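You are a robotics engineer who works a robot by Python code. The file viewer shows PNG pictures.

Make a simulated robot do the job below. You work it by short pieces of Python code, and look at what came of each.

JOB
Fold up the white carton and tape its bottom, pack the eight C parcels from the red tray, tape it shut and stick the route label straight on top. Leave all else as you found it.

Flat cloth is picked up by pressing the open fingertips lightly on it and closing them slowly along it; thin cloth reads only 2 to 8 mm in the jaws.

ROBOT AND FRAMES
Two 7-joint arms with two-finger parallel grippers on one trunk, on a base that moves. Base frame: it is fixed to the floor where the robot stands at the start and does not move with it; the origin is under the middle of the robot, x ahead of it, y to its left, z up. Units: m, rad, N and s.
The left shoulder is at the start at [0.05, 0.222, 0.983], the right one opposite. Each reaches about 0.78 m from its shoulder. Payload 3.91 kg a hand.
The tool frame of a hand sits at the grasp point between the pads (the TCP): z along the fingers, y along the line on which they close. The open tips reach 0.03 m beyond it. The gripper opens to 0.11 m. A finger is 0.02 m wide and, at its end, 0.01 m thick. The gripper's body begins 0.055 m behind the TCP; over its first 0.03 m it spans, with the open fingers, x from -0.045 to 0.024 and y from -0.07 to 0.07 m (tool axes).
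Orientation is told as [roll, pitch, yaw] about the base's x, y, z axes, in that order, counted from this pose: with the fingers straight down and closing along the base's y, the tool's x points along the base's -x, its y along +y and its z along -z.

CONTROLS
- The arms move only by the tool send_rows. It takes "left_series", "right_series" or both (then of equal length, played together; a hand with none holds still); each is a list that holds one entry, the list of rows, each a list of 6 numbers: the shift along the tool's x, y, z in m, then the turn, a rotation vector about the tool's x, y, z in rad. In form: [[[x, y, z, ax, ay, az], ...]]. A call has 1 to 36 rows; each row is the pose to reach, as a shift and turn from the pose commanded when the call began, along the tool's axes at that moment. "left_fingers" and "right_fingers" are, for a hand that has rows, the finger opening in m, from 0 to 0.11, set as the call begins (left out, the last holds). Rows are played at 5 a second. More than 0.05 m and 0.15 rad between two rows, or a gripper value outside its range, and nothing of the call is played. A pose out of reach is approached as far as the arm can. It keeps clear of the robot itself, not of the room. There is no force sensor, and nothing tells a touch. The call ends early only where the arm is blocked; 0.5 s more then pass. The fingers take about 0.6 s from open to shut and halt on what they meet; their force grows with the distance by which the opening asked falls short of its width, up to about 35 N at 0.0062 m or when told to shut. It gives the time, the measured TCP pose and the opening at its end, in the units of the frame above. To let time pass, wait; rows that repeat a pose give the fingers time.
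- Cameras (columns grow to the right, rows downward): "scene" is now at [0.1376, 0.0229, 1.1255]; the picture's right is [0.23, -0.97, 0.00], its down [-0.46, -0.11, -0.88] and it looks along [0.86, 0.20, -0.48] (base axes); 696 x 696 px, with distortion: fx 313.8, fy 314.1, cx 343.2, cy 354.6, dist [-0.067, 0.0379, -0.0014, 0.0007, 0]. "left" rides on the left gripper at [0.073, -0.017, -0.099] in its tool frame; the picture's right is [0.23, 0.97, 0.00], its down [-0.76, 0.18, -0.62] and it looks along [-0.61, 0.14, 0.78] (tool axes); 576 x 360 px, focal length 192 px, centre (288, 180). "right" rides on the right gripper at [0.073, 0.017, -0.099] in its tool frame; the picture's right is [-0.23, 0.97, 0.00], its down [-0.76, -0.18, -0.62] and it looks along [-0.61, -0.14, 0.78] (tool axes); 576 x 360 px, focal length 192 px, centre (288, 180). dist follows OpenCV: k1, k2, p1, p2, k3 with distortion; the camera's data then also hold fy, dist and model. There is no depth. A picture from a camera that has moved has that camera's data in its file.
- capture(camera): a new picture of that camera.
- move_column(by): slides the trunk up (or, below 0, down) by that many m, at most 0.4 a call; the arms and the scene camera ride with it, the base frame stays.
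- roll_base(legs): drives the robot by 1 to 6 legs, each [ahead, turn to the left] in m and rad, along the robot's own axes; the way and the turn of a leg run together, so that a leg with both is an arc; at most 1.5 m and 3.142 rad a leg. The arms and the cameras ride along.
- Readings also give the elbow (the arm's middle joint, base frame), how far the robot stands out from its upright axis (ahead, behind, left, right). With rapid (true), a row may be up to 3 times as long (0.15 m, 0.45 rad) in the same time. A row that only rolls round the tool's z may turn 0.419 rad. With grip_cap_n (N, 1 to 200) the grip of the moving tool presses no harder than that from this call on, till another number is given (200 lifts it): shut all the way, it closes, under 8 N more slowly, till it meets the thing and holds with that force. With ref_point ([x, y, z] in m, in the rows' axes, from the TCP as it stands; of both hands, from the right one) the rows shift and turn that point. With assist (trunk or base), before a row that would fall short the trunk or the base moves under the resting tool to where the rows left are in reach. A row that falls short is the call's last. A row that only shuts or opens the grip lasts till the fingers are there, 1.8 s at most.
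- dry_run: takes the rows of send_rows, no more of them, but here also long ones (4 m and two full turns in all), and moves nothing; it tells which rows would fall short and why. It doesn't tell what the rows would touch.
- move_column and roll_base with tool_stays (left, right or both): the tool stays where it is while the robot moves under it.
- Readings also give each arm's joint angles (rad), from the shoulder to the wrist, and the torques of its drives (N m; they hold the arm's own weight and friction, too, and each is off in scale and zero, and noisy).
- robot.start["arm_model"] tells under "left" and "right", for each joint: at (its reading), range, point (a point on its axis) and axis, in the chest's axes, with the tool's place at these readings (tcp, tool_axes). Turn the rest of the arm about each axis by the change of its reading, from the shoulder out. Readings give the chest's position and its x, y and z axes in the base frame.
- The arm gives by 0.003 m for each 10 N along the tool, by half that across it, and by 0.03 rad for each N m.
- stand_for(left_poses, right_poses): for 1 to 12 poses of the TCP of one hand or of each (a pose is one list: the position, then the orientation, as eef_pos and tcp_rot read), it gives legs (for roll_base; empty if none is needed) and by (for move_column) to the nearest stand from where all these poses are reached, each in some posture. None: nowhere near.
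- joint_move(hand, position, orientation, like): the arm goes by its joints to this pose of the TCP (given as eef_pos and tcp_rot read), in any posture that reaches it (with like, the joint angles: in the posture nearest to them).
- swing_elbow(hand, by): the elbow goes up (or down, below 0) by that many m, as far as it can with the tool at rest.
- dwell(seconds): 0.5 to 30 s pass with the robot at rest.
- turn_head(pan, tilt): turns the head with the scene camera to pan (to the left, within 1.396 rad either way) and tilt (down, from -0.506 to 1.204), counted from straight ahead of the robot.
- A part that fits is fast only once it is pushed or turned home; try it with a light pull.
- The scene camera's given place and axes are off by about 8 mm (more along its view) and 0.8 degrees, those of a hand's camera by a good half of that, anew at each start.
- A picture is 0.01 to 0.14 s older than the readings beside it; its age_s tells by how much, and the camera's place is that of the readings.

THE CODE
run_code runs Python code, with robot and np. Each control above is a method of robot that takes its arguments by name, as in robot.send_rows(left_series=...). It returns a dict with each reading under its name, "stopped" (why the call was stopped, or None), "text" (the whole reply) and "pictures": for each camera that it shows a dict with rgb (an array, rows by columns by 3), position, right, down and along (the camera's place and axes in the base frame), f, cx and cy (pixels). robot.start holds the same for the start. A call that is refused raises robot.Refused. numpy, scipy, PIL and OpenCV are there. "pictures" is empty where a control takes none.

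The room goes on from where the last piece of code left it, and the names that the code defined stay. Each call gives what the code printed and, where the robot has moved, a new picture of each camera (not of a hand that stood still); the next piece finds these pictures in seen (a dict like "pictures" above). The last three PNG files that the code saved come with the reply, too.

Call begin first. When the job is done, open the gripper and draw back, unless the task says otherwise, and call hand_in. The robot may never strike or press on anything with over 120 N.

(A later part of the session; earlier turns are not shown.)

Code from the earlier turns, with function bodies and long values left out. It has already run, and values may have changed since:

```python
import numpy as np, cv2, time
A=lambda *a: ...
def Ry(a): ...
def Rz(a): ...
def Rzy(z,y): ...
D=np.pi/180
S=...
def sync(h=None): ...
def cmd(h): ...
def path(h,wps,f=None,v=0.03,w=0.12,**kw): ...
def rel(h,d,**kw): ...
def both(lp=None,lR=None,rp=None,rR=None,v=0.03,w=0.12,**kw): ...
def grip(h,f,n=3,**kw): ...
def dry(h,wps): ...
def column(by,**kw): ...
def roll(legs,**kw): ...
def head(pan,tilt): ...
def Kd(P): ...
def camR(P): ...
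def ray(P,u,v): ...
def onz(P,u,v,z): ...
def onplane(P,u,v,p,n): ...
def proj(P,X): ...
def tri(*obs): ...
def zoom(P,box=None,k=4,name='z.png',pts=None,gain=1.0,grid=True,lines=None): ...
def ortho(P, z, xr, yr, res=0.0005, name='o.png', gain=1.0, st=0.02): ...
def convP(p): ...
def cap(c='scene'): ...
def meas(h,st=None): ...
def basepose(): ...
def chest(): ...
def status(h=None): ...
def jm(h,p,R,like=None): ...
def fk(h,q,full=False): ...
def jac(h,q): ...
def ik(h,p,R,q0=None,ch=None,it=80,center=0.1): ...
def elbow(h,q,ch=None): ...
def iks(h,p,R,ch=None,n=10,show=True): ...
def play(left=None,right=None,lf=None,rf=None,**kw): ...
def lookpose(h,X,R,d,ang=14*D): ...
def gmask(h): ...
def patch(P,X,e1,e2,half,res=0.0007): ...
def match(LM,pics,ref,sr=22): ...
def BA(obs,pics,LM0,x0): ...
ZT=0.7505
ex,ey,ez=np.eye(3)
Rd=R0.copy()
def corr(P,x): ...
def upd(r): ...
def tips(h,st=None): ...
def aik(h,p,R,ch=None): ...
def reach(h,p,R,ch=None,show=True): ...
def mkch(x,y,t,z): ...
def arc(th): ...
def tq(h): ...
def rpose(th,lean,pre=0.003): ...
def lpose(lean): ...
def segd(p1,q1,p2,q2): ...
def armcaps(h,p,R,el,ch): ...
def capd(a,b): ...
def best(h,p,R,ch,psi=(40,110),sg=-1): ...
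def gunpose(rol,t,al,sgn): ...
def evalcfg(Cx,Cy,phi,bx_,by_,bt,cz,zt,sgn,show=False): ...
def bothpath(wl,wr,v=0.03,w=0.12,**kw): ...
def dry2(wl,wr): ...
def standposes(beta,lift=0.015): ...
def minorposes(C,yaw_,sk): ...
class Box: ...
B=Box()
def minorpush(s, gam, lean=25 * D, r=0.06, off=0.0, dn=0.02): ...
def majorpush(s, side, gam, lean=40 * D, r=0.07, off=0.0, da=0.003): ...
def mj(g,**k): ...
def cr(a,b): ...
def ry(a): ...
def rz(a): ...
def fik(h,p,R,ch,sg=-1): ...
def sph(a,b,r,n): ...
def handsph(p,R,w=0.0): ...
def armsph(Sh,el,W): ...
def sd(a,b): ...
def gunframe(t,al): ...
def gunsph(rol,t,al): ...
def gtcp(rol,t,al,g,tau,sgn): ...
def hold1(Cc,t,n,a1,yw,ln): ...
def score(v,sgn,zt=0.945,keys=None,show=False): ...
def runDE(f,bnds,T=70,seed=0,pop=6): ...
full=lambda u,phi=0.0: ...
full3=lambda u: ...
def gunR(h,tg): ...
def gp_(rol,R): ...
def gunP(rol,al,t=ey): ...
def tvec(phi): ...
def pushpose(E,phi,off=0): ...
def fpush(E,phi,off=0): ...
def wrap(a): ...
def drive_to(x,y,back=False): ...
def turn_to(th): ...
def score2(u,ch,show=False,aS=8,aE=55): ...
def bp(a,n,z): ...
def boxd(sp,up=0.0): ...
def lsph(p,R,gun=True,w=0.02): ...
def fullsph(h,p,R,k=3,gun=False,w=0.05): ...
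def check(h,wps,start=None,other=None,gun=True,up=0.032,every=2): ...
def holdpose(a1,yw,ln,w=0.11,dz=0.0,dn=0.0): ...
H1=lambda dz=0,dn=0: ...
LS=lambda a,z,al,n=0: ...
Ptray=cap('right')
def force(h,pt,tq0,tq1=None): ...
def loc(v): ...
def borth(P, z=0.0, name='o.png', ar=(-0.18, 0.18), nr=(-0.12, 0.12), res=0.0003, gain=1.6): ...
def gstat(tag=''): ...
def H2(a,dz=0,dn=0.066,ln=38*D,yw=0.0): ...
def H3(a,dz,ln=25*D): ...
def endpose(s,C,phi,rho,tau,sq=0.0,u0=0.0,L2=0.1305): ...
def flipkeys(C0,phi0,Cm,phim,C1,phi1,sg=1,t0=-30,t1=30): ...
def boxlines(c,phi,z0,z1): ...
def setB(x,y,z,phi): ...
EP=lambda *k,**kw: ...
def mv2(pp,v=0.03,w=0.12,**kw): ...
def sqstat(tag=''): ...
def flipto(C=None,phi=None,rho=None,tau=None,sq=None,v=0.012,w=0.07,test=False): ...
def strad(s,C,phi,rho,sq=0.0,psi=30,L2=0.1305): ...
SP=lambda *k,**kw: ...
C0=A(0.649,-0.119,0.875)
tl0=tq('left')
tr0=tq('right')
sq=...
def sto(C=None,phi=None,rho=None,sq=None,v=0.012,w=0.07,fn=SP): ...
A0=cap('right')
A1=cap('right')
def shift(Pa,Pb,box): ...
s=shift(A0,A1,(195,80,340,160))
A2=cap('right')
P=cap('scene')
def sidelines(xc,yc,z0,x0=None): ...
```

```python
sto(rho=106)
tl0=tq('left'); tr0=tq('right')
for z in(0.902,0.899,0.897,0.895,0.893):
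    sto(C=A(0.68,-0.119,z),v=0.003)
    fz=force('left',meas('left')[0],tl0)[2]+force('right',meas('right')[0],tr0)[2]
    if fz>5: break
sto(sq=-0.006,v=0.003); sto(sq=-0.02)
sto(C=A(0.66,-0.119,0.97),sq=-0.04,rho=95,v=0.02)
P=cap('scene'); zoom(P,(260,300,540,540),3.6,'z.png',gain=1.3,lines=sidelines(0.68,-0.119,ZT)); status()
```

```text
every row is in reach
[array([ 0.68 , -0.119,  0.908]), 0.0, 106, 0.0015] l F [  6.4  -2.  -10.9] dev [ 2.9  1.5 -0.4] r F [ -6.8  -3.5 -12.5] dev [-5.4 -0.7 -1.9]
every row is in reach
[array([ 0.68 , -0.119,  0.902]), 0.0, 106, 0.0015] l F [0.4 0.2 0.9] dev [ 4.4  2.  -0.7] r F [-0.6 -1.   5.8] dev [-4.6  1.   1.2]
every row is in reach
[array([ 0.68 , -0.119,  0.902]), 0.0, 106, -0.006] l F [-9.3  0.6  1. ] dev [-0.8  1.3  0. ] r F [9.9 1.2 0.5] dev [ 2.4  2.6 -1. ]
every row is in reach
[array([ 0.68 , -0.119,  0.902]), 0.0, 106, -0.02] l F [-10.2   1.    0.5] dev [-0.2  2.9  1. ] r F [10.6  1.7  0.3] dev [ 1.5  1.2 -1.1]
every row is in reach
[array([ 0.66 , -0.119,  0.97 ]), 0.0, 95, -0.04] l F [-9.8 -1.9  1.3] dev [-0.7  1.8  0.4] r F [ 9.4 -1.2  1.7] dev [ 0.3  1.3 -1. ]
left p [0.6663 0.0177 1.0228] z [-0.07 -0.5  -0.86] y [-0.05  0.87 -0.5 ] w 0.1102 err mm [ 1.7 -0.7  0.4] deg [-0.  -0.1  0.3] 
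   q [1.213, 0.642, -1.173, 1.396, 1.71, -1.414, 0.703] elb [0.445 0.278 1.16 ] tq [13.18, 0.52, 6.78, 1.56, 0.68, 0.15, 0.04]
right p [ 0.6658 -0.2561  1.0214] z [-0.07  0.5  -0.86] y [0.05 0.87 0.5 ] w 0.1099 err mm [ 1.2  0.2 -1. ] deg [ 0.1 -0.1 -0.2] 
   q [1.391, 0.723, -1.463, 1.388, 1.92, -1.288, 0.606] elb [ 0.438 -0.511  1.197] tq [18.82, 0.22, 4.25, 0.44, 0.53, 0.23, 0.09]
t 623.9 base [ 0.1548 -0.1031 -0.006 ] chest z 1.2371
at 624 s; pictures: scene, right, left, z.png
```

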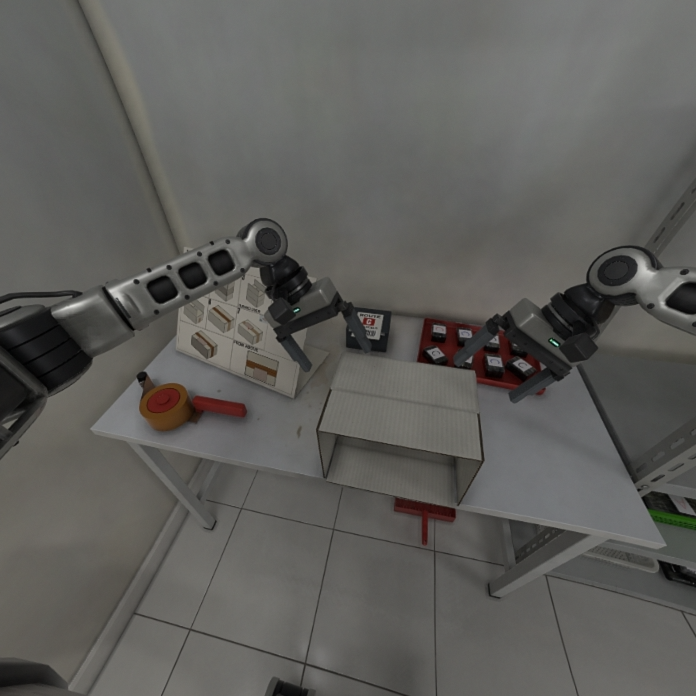

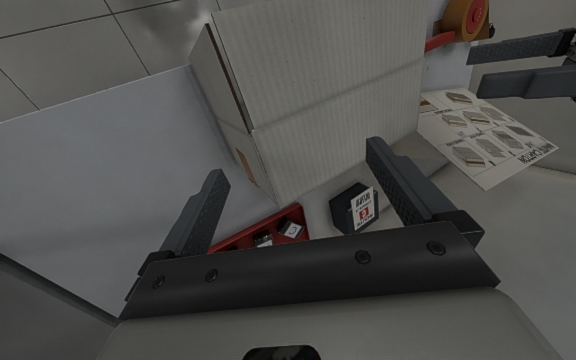

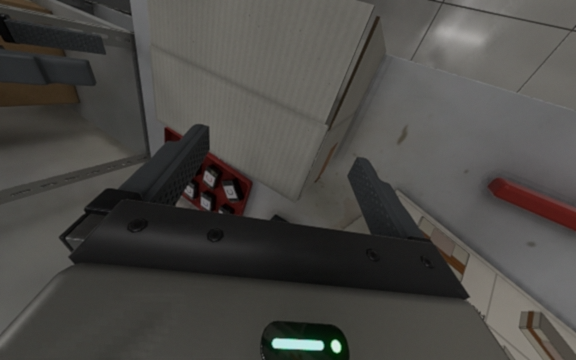

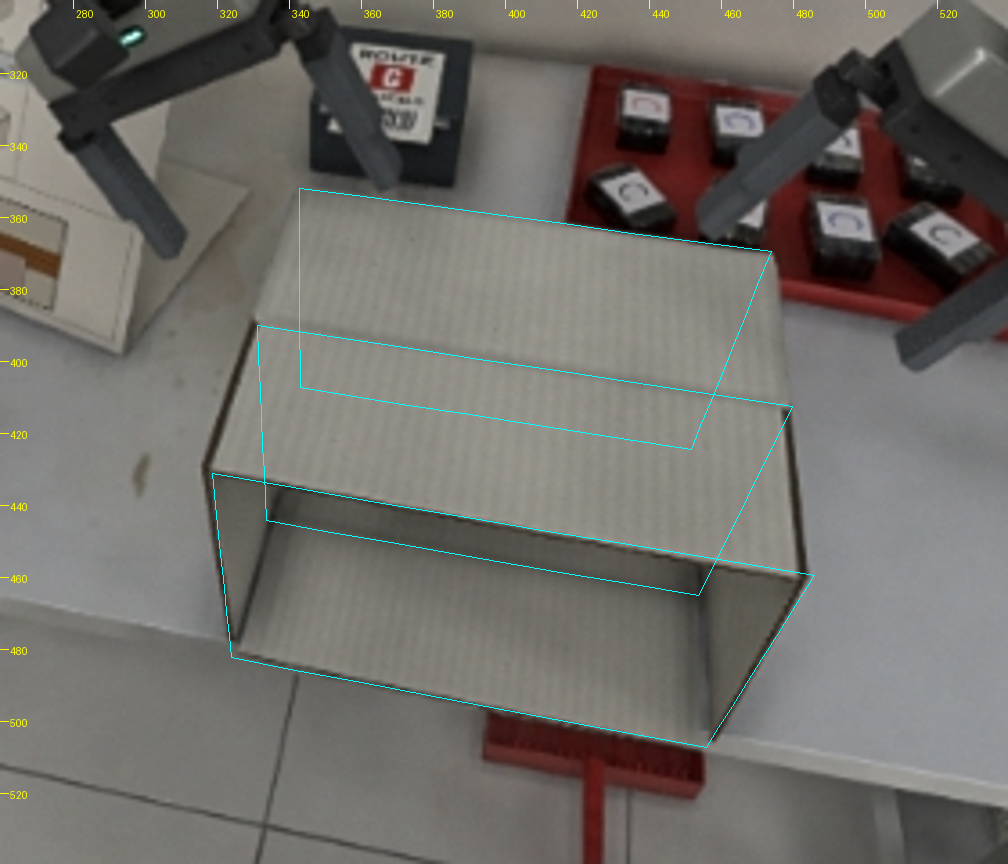

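```python
def pinch(s,C,phi,rho,sq=0.0):
    t=tvec(phi); n=A(t[1],-t[0],0); r=rho*D; z=np.cos(r)*n-np.sin(r)*ez
    return np.array(C,float)+s*t*(0.129-sq),Rzy(z,t)
PP=lambda *k,**kw:(pinch(1,*k,**kw),pinch(-1,*k,**kw))
ch=chest()
for C,r in[((0.51,-0.117,0.88),15),((0.588,-0.117,0.85),12),((0.60,-0.117,0.93),30),((0.62,-0.117,0.97),60),((0.65,-0.117,0.96),102)]:
    o=[]
    for h,s in(('left',1),('right',-1)):
        p,R=pinch(s,C,0,r); q,m,el,Sh=fik(h,p,R,ch,-1); o.append('%s q %s'%(np.round(m,2),np.round(q[2],1)))
    print(r,' | '.join(o))
w=[PP(A(0.56,-0.117,1.01),0,80),PP(A(0.515,-0.117,0.95),0,55),PP(A(0.51,-0.117,0.88),0,28),PP(A(0.515,-0.117,0.86),0,14)]
wl=[x[0] for x in w]; wr=[x[1] for x in w]
dry2(wl,wr)
```

```text
15 [0.5  0.5  0.48 0.32 0.18 0.07] q [ 0.5  0.7 -1.7  2.  -0.9 -1.5  1.8] | [0.47 0.47 0.47 0.41 0.26 0.1 ] q [ 0.4  0.8 -1.6  2.  -0.9 -1.4  1.8]
12 [0.79 0.79 0.78 0.62 0.49 0.27] q [ 0.4  0.6 -1.5  1.7 -0.9 -1.2  1.9] | [0.77 0.77 0.77 0.7  0.55 0.31] q [ 0.3  0.6 -1.4  1.7 -1.  -1.1  1.9]
30 [0.42 0.42 0.42 0.42 0.42 0.38] q [ 0.6  0.7 -1.3  2.1 -0.3 -1.3  1.4] | [0.4  0.4  0.4  0.4  0.4  0.39] q [ 0.5  0.7 -1.2  2.1 -0.3 -1.3  1.4]
60 [0.23 0.29 0.4  0.51 0.51 0.51] q [ 0.8  0.6 -1.1  2.   0.5 -1.6  1.1] | [0.24 0.31 0.42 0.49 0.49 0.49] q [ 0.8  0.6 -1.   2.   0.6 -1.6  1.1]
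102 [-0.1   0.01  0.14  0.29  0.44  0.6 ] q [ 1.1  0.3 -1.1  1.2  1.2 -1.9  0.8] | [-0.11  0.    0.14  0.28  0.44  0.59] q [ 1.1  0.4 -1.   1.2  1.2 -1.9  0.7]
every row is in reach
at 624 s; pictures: scene
```

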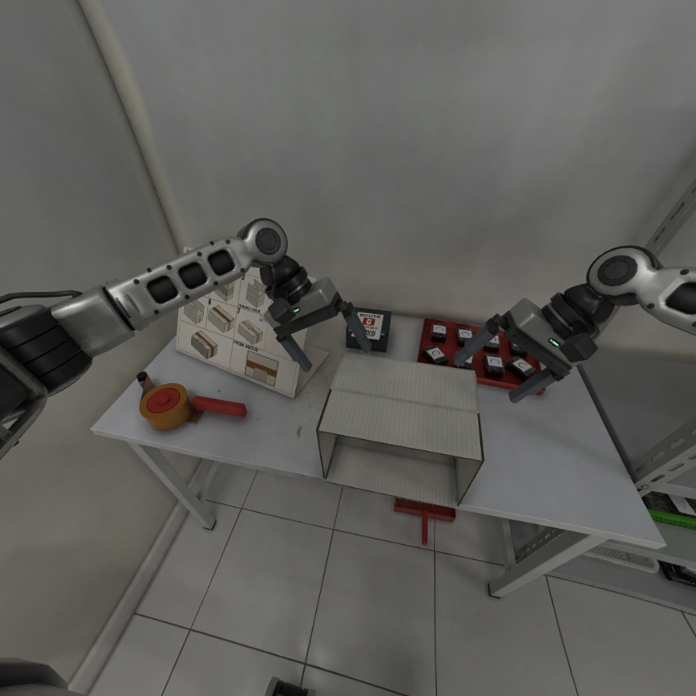

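```python
w=[PP(A(0.56,-0.117,1.02),0,80),PP(A(0.505,-0.117,0.96),0,60),PP(A(0.505,-0.117,0.87),0,35),PP(A(0.515,-0.117,0.86),0,14)]
wl=[x[0] for x in w]; wr=[x[1] for x in w]
if dry2(wl,wr): bothpath(wl,wr,v=0.022,w=0.1,lf=0.04,rf=0.04)
status()
PL=cap('left'); PR=cap('right')
zoom(PL,None,1.7,'l.png',lines=sidelines(0.68,-0.117,ZT),gain=1.3)
zoom(PR,None,1.7,'r.png',lines=sidelines(0.68,-0.117,ZT),gain=1.3)
```

```text
every row is in reach
left p [0.516  0.0113 0.8609] z [ 0.97 -0.   -0.24] y [ 0.  1. -0.] w 0.04 err mm [ 1.  -0.7  0.9] deg [-0.2 -0.1 -0.1] 
   q [0.784, 0.557, -2.087, 1.916, -0.745, -1.691, 2.072] elb [0.389 0.258 1.048] tq [6.65, -0.29, 3.73, 3.3, -0.76, -0.54, 0.09]
right p [ 0.5142 -0.2451  0.8603] z [ 0.97  0.   -0.24] y [0. 1. 0.] w 0.0396 err mm [-0.8  0.9  0.3] deg [ 0.3 -0.1 -0. ] 
   q [0.796, 0.62, -2.11, 1.939, -0.77, -1.663, 2.1] elb [ 0.377 -0.488  1.056] tq [9.61, 1.26, 1.65, 2.66, -0.85, -0.44, 0.09]
t 628.2 base [ 0.1548 -0.1031 -0.006 ] chest z 1.2375
at 628 s; pictures: scene, right, left, l.png, r.png
```

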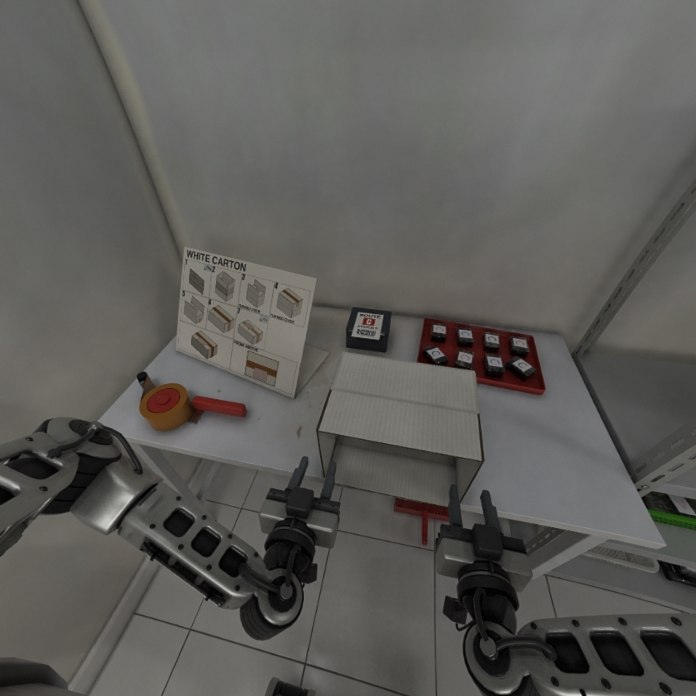

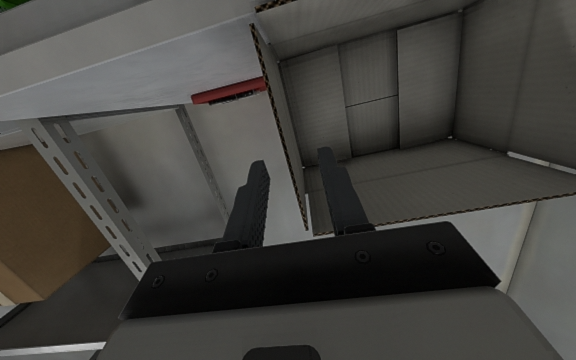

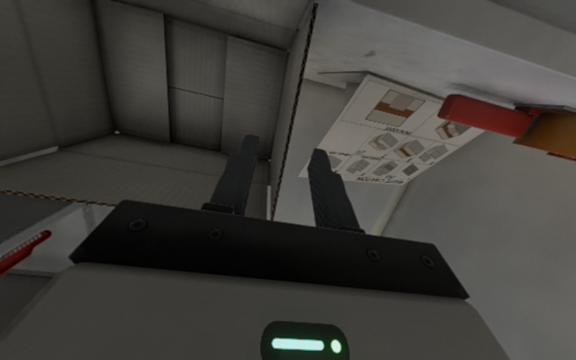

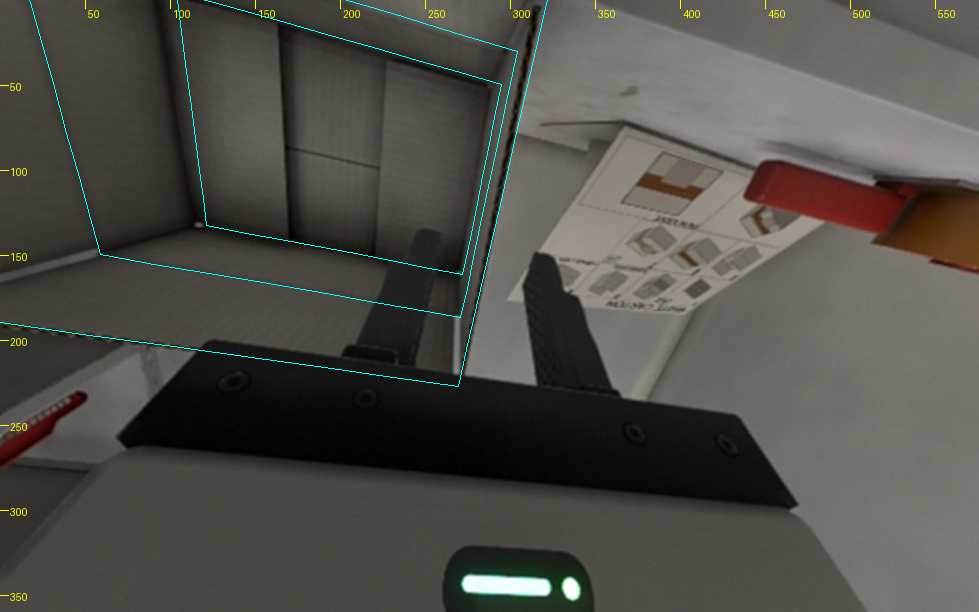

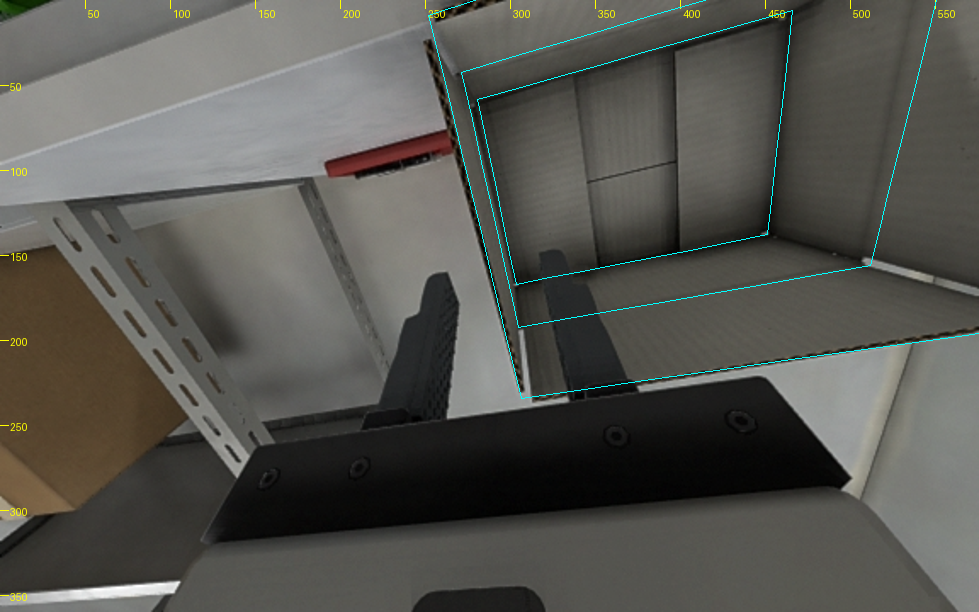

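```python
C0=A(0.586,-0.118,0.845)
mv2(PP(C0,0,12),v=0.012)
play(left=[cmd('left')]*5,right=[cmd('right')]*5,lf=0,rf=0)
print(S.last['left_width'],S.last['right_width'])
tl0=tq('left'); tr0=tq('right')
S.k=[C0.copy(),0.0,12.0,0.0]
sto(C=A(0.60,-0.118,0.93),rho=20,fn=PP,v=0.015)
sto(C=A(0.61,-0.118,0.97),rho=45,fn=PP,v=0.015)
P=cap('scene'); zoom(P,(200,220,620,560),2.4,'z.png',gain=1.3); status()
```

```text
0.0029 0.0028
every row is in reach
[array([ 0.6  , -0.118,  0.93 ]), 0.0, 20, 0.0] l F [ 0.2 -2.   0.3] dev [1.4 0.6 0.1] r F [-0.9 -2.9 -1.7] dev [-3.1 -0.7 -2. ]
every row is in reach
[array([ 0.61 , -0.118,  0.97 ]), 0.0, 45, 0.0] l F [ 1.5  0.1 -1. ] dev [ 3.1  1.4 -0.8] r F [-2.  -2.4 -1.3] dev [-1.2 -2.4 -2. ]
left p [0.6114 0.0137 0.9692] z [ 0.71  0.01 -0.71] y [-0.01  1.    0.  ] w 0.0025 err mm [ 1.4  2.7 -0.8] deg [ 0.2 -0.   0.7] 
   q [1.253, 0.695, -1.733, 2.131, 0.367, -1.41, 1.646] elb [0.436 0.292 1.161] tq [9.97, -2.19, 6.32, 3.34, -0.36, 1.23, -0.17]
right p [ 0.6078 -0.2477  0.9682] z [ 0.7  -0.02 -0.71] y [ 0.01  1.   -0.01] w 0.0029 err mm [-2.2 -0.7 -1.8] deg [-0.8  0.5 -0.6] 
   q [1.302, 0.763, -1.789, 2.159, 0.38, -1.354, 1.642] elb [ 0.423 -0.52   1.172] tq [15.96, -2.42, 5.01, 2.27, -1.25, 1.38, 0.38]
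t 636.3 base [ 0.1548 -0.1031 -0.006 ] chest z 1.2386
at 636 s; pictures: scene, right, left, z.png
```

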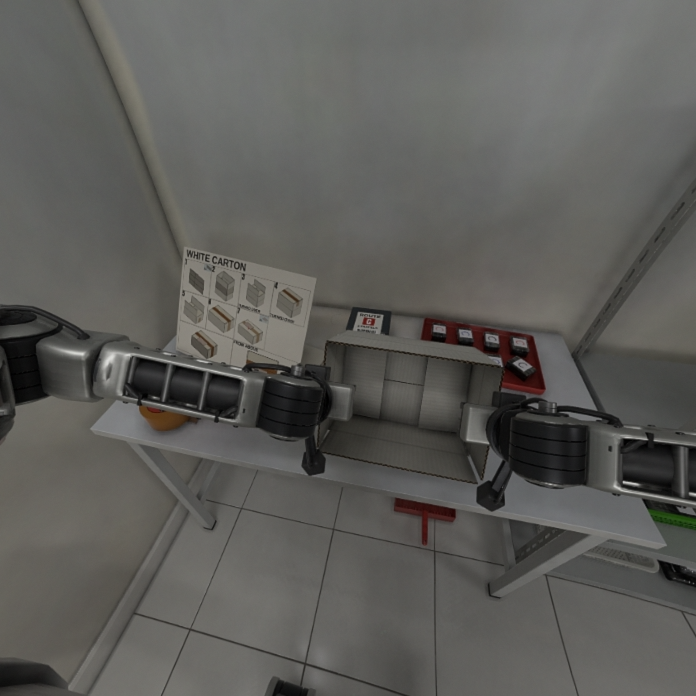

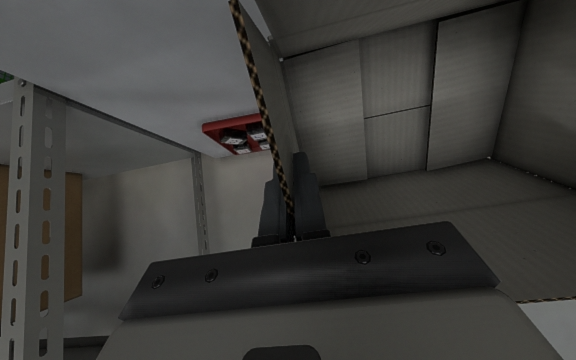

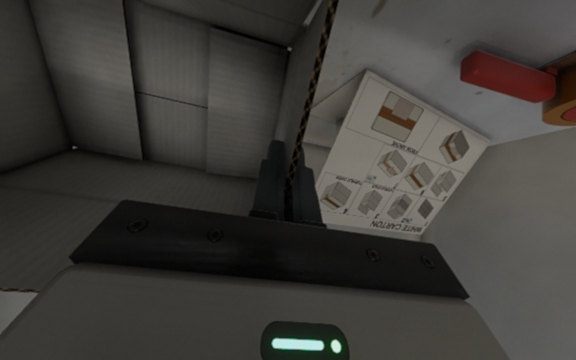

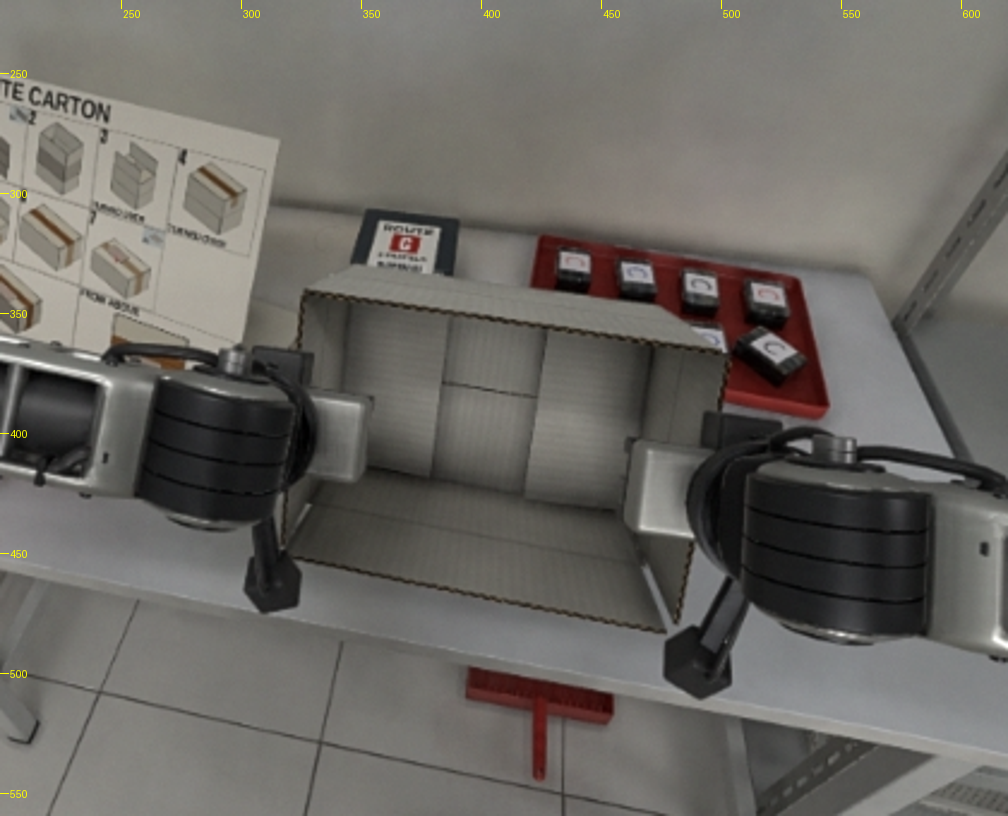

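```python
sto(C=A(0.63,-0.118,0.965),rho=75,fn=PP,v=0.015)
sto(C=A(0.65,-0.12,0.945),rho=102,fn=PP,v=0.015)
roll([[0.045,0]])
pl,pr=meas('left')[0],meas('right')[0]; S.k=[(pl+pr)/2,np.arctan2(*(pl-pr)[:2]),102.0,0.0]; print(S.k)
sto(C=A(0.692,-0.127,0.928),phi=0.1,fn=PP,v=0.01)
tl0=tq('left'); tr0=tq('right')
P=cap('scene'); setB(0.69,-0.127,0.8555,0.1); zoom(P,(260,280,560,560),3.3,'z.png',gain=1.3,lines=boxlines(B.c,B.phi,0.928-0.163,0.928+0.03)); status()
```

```text
every row is in reach
[array([ 0.63 , -0.118,  0.965]), 0.0, 75, 0.0] l F [  1.4   5.2 -10.2] dev [ 2.   2.  -0.6] r F [ -2.6   3.7 -10. ] dev [-2.3 -0.2 -1.7]
every row is in reach
[array([ 0.65 , -0.12 ,  0.945]), 0.0, 102, 0.0] l F [  3.5   3.3 -15.2] dev [ 2.2  2.3 -1.5] r F [ -4.2   1.  -14.8] dev [-1.9 -2.1 -1.6]
[array([ 0.6932, -0.1207,  0.9425]), np.float64(0.004135713813735492), 102.0, 0.0]
every row is in reach
[array([ 0.692, -0.127,  0.928]), 0.1, 102.0, 0.0] l F [  7.6   4.3 -14.8] dev [ 1.6  2.8 -0.4] r F [ -7.9  -0.4 -12.3] dev [-2.6 -2.3  1. ]
left p [0.7075 0.0027 0.9276] z [-0.2   0.03 -0.98] y [0.1  0.99 0.01] w 0.0025 err mm [ 2.7  1.4 -0.4] deg [ 0.5 -0.2 -0.1] 
   q [1.323, 0.304, -1.564, 1.077, 1.517, -1.567, 0.679] elb [0.531 0.184 1.166] tq [14.12, -5.05, 7.54, 3.41, 2.11, 0.95, -0.09]
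right p [ 0.6771 -0.2577  0.929 ] z [-0.22  0.01 -0.98] y [ 0.1   0.99 -0.01] w 0.003 err mm [-2.  -2.3  1. ] deg [-0.5  0.5 -0.1] 
   q [1.353, 0.496, -1.635, 1.311, 1.593, -1.499, 0.909] elb [ 0.511 -0.454  1.179] tq [19.81, -3.34, 5.31, 1.57, 1.17, 2.15, 0.17]
t 644.0 base [ 0.204 -0.104 -0.004] chest z 1.2372
at 644 s; pictures: scene, right, left, z.png
```

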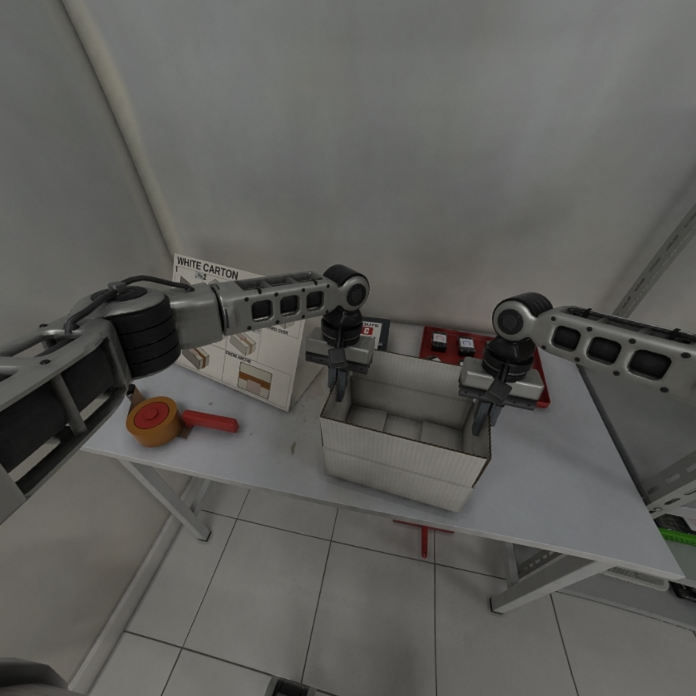

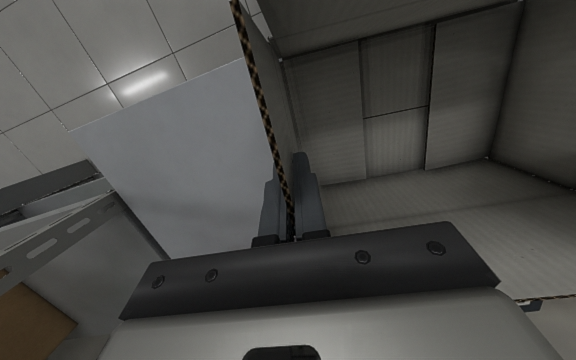

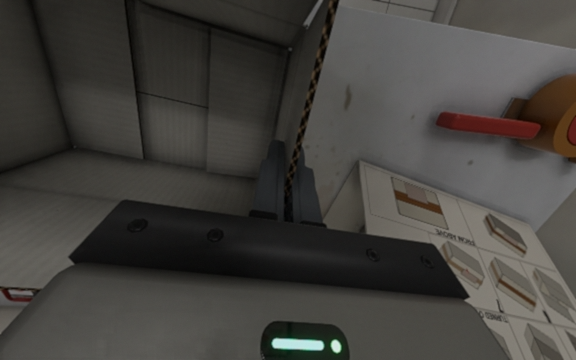

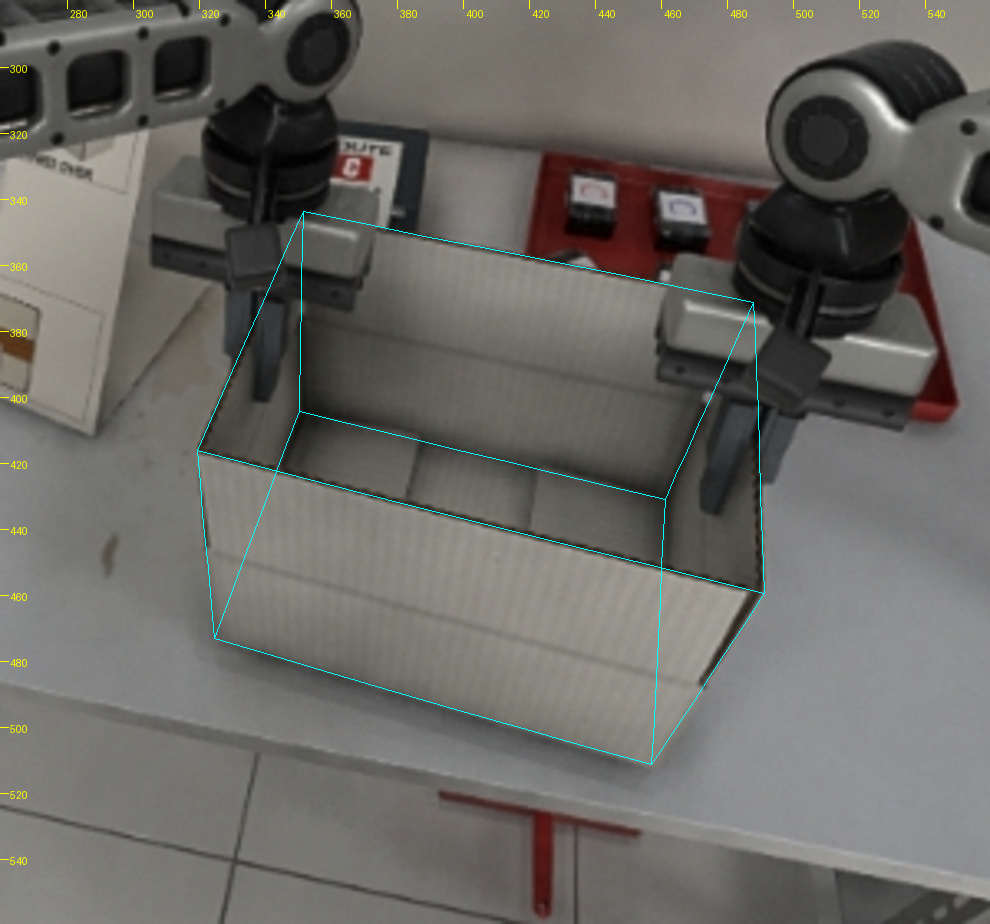

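```python
for z in(0.92,0.917,0.915,0.9135,0.912,0.9105):
    sto(C=A(0.692,-0.127,z),fn=PP,v=0.003)
    fz=force('left',meas('left')[0],tl0)[2]+force('right',meas('right')[0],tr0)[2]
    if fz>6: break
print(Ptray['position'],Ptray['along'])
ortho(Ptray,0.785,(0.87,1.17),(-0.55,-0.13),res=0.0004,name='o.png',gain=1.5)
zoom(Ptray,None,1.7,'r.png',gain=1.4)
```

```text
every row is in reach
[array([ 0.692, -0.127,  0.92 ]), 0.1, 102.0, 0.0] l F [-0.1  0.5  0.6] dev [ 1.9  1.  -1.5] r F [-0.4 -0.1 -0.3] dev [-2.1 -0.4  0.4]
every row is in reach
[array([ 0.692, -0.127,  0.917]), 0.1, 102.0, 0.0] l F [-1.2  1.1  0.3] dev [1.9 1.2 1. ] r F [ 0.7 -0.2 -1.2] dev [-2.6 -0.5  1.1]
every row is in reach
[array([ 0.692, -0.127,  0.915]), 0.1, 102.0, 0.0] l F [-0.8  0.6  3. ] dev [2.3 1.9 2.2] r F [-0.  -0.4 -0. ] dev [-2.4 -1.   2.1]
every row is in reach
[array([ 0.692 , -0.127 ,  0.9135]), 0.1, 102.0, 0.0] l F [-1.2  0.3  7. ] dev [2.  1.9 3.7] r F [-1.2  0.1  0.5] dev [-3.2 -0.6  0.1]
[ 0.8677 -0.2553  1.1815] [ 0.2171 -0.1091 -0.9701]
at 647 s; pictures: scene, right, left, o.png, r.png
```

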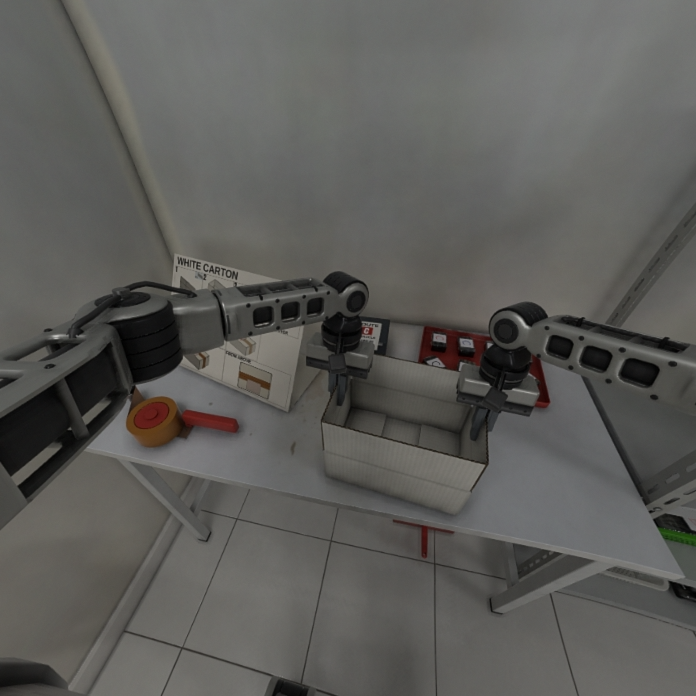

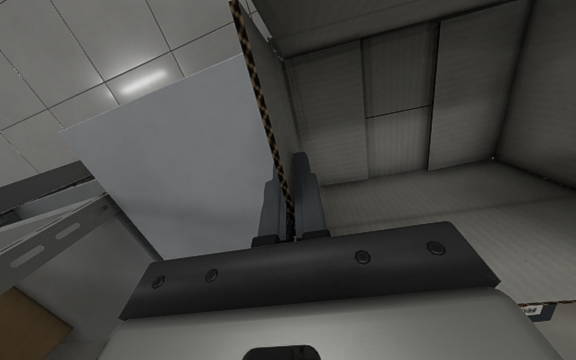

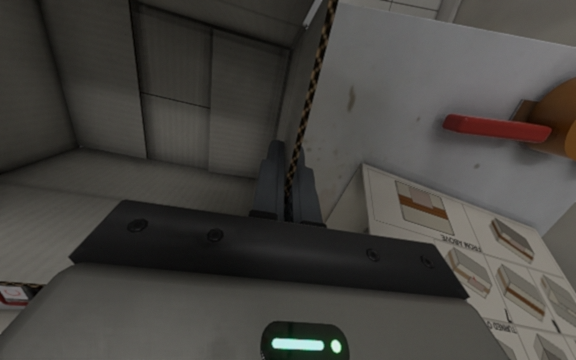

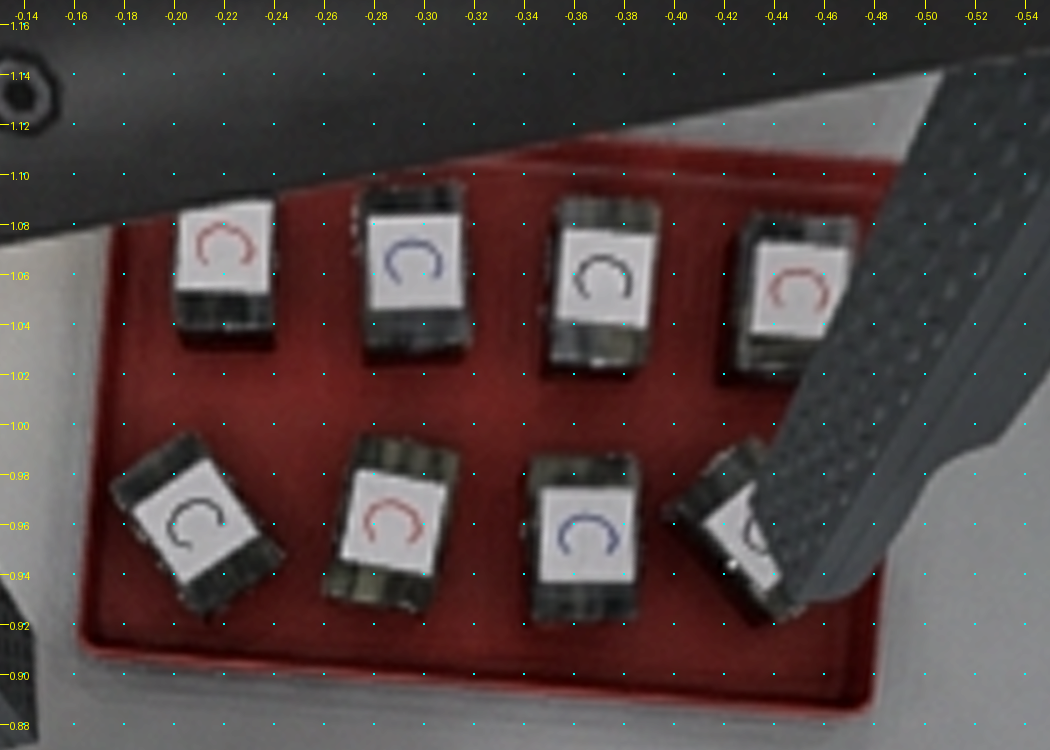

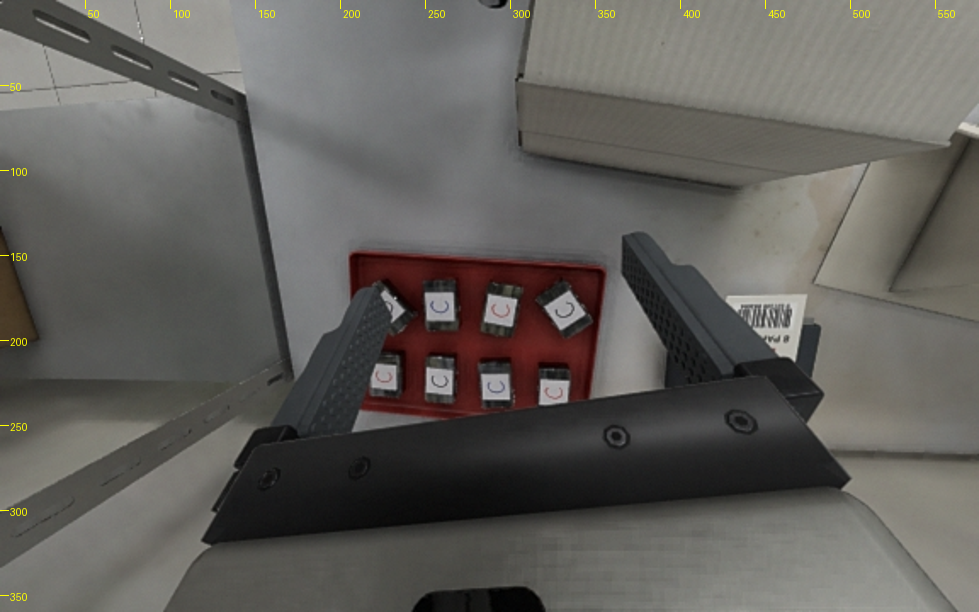

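```python
sto(C=A(0.692,-0.127,0.915),fn=PP,v=0.003)
play(left=[cmd('left')]*3,right=[cmd('right')]*3,lf=0.03,rf=0.03)
sto(C=A(0.70,-0.127,1.0),rho=92,fn=PP,v=0.015)
both(A(0.62,0.16,1.08),Rd,A(0.66,-0.20,1.07),Rd)
PR=cap('right'); P=cap('scene')
setB(0.69,-0.127,0.8555,0.1)
zoom(PR,None,1.7,'r.png',lines=boxlines(B.c,B.phi,ZT,0.9445),gain=1.4)
# look back at the body
Rb=Ry(25*D)@Rz(-35*D)@Rd
if 'every' in dry('right',[(A(0.62,-0.45,0.98),Rb)])['text']:
    path('right',[(A(0.64,-0.40,1.06),Rd),(A(0.62,-0.43,0.98),Rb)])
    Pb1=cap('right'); zoom(Pb1,None,1.7,'b.png',gain=1.5)
status()
```

```text
every row is in reach
[array([ 0.692, -0.127,  0.915]), 0.1, 102.0, 0.0] l F [-0.8  0.6  5. ] dev [2.3 2.  2.2] r F [-0.1  0.4 -1.9] dev [-2.3 -1.3  0.4]
every row is in reach
[array([ 0.7  , -0.127,  1.   ]), 0.1, 92, 0.0] l F [-8.9 -3.4  1.9] dev [-1.4  0.1  1.6] r F [ 9.8  0.3 -0.7] dev [3.4 1.1 1.2]
every row is in reach
left p [0.621  0.1596 1.0801] z [-0.01 -0.01 -1.  ] y [ 0.    1.   -0.01] w 0.0298 err mm [ 1.  -0.4  0.1] deg [-0.8  0.4 -0.2] 
   q [1.517, 1.049, -1.405, 1.897, 1.599, -1.686, 0.846] elb [0.42  0.362 1.236] tq [10.1, -0.28, 6.45, 0.12, 0.17, 0.01, 0.07]
right p [ 0.6213 -0.4278  0.9808] z [-0.42  0.02 -0.91] y [ 0.53  0.82 -0.23] w 0.03 err mm [1.3 2.2 0.8] deg [ 0.7 -0.  -0.5] 
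   q [1.424, 0.911, -1.644, 1.415, 1.737, -1.745, 1.124] elb [ 0.447 -0.552  1.21 ] tq [16.01, 0.6, 3.61, -0.06, 0.17, -0.25, 0.01]
t 655.9 base [ 0.204 -0.104 -0.004] chest z 1.2402
at 656 s; pictures: scene, right, left, r.png, b.png
```

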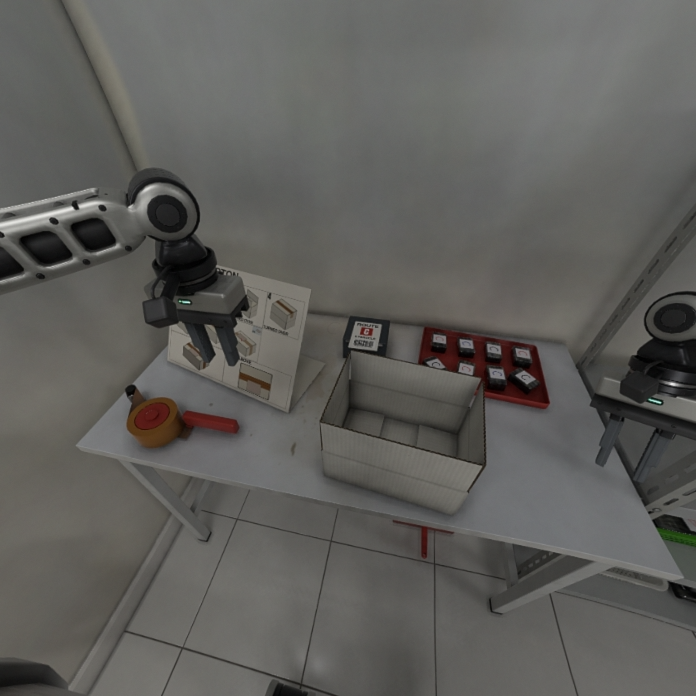

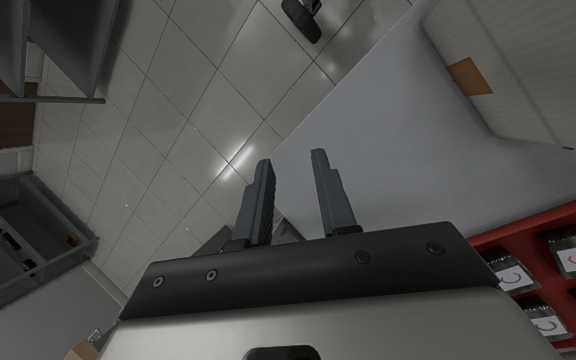

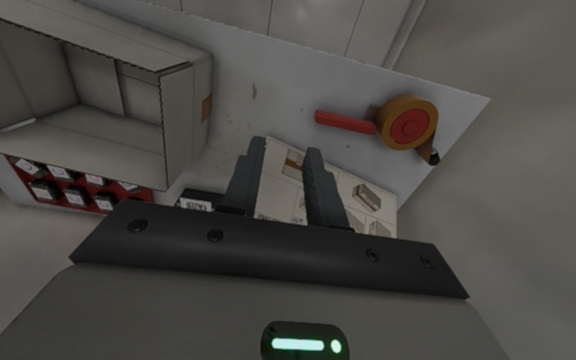

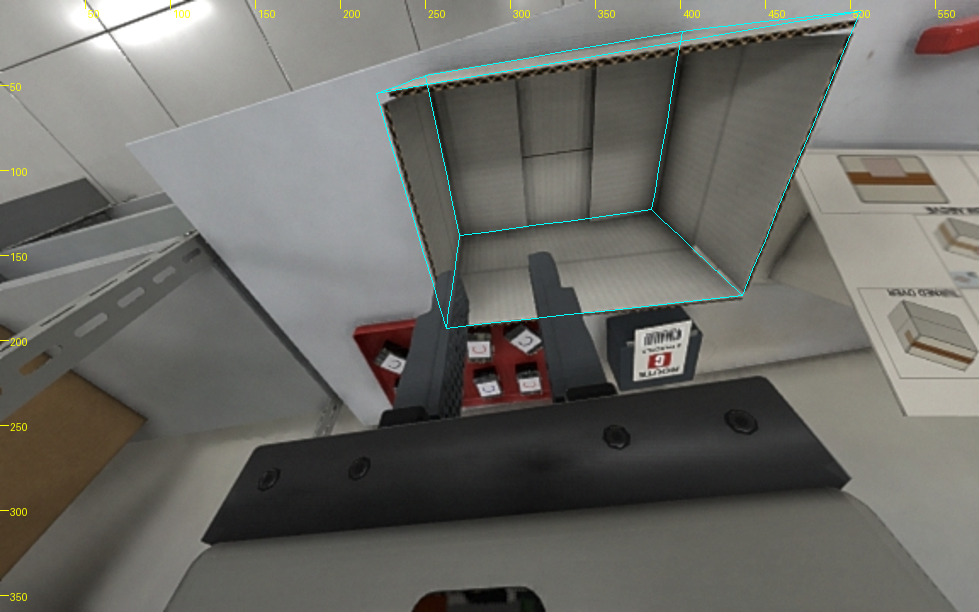

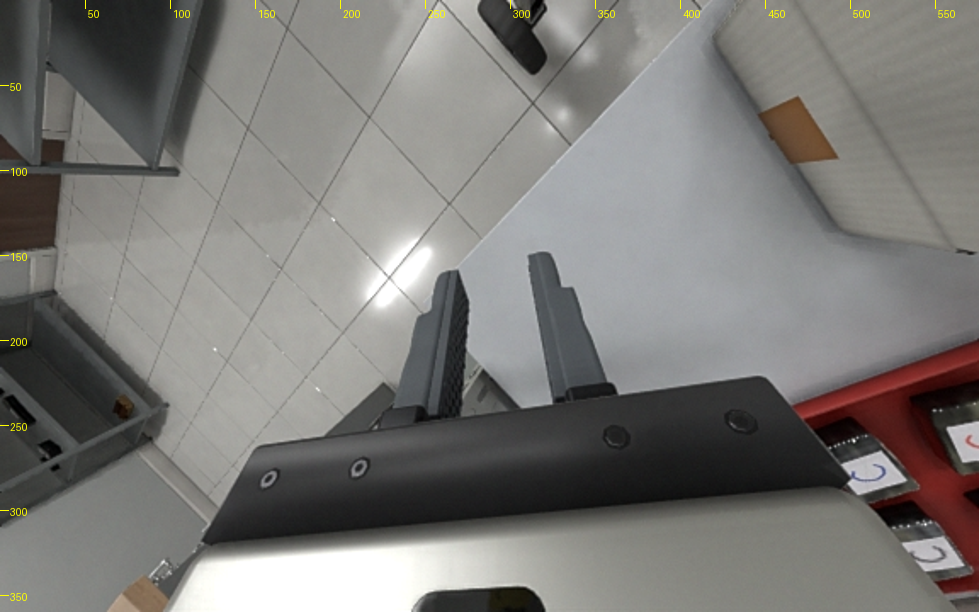

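```python
def lookR(az,tilt):  # camera on the side az (deg, 180 = toward robot), fingers tilted away from the camera by tilt
    return Rz((az-180)*D)@Ry(-tilt*D)@Rd
wr=[(A(0.62,-0.42,0.99),lookR(230,5)),(A(0.60,-0.43,0.97),lookR(290,15))]
if 'every' in dry('right',wr)['text']:
    check('right',wr,gun=False,up=0.09); path('right',wr)
    Pb1=cap('right'); 
    b=basepose(); ln=[[A(b[0]+dx,b[1]-0.2,z) for z in (0,1.0)] for dx in(0,0.2)]+[[A(b[0],b[1]-0.2,0.75),A(b[0]+0.2,b[1]-0.2,0.75)]]
    zoom(Pb1,None,1.7,'b.png',gain=1.5,lines=ln)
status('right')
```

```text
every row is in reach
right 23 min margin,other,box,card,post [0.214 0.432 0.104 0.491 0.098] at [ 0  6  5  2 22]
right p [ 0.5997 -0.4262  0.9703] z [-0.08  0.26 -0.96] y [-0.94 -0.33 -0.01] w 0.03 err mm [-0.3  3.8  0.3] deg [ 0.8 -0.1 -0.4] 
   q [1.342, 1.234, -1.573, 1.763, 1.73, -1.321, -1.438] elb [ 0.365 -0.605  1.214] tq [11.76, 2.58, 4.06, 0.33, 0.11, 0.23, 0.1]
t 661.0 base [ 0.204  -0.1041 -0.004 ] chest z 1.2392
at 661 s; pictures: scene, right, b.png
```

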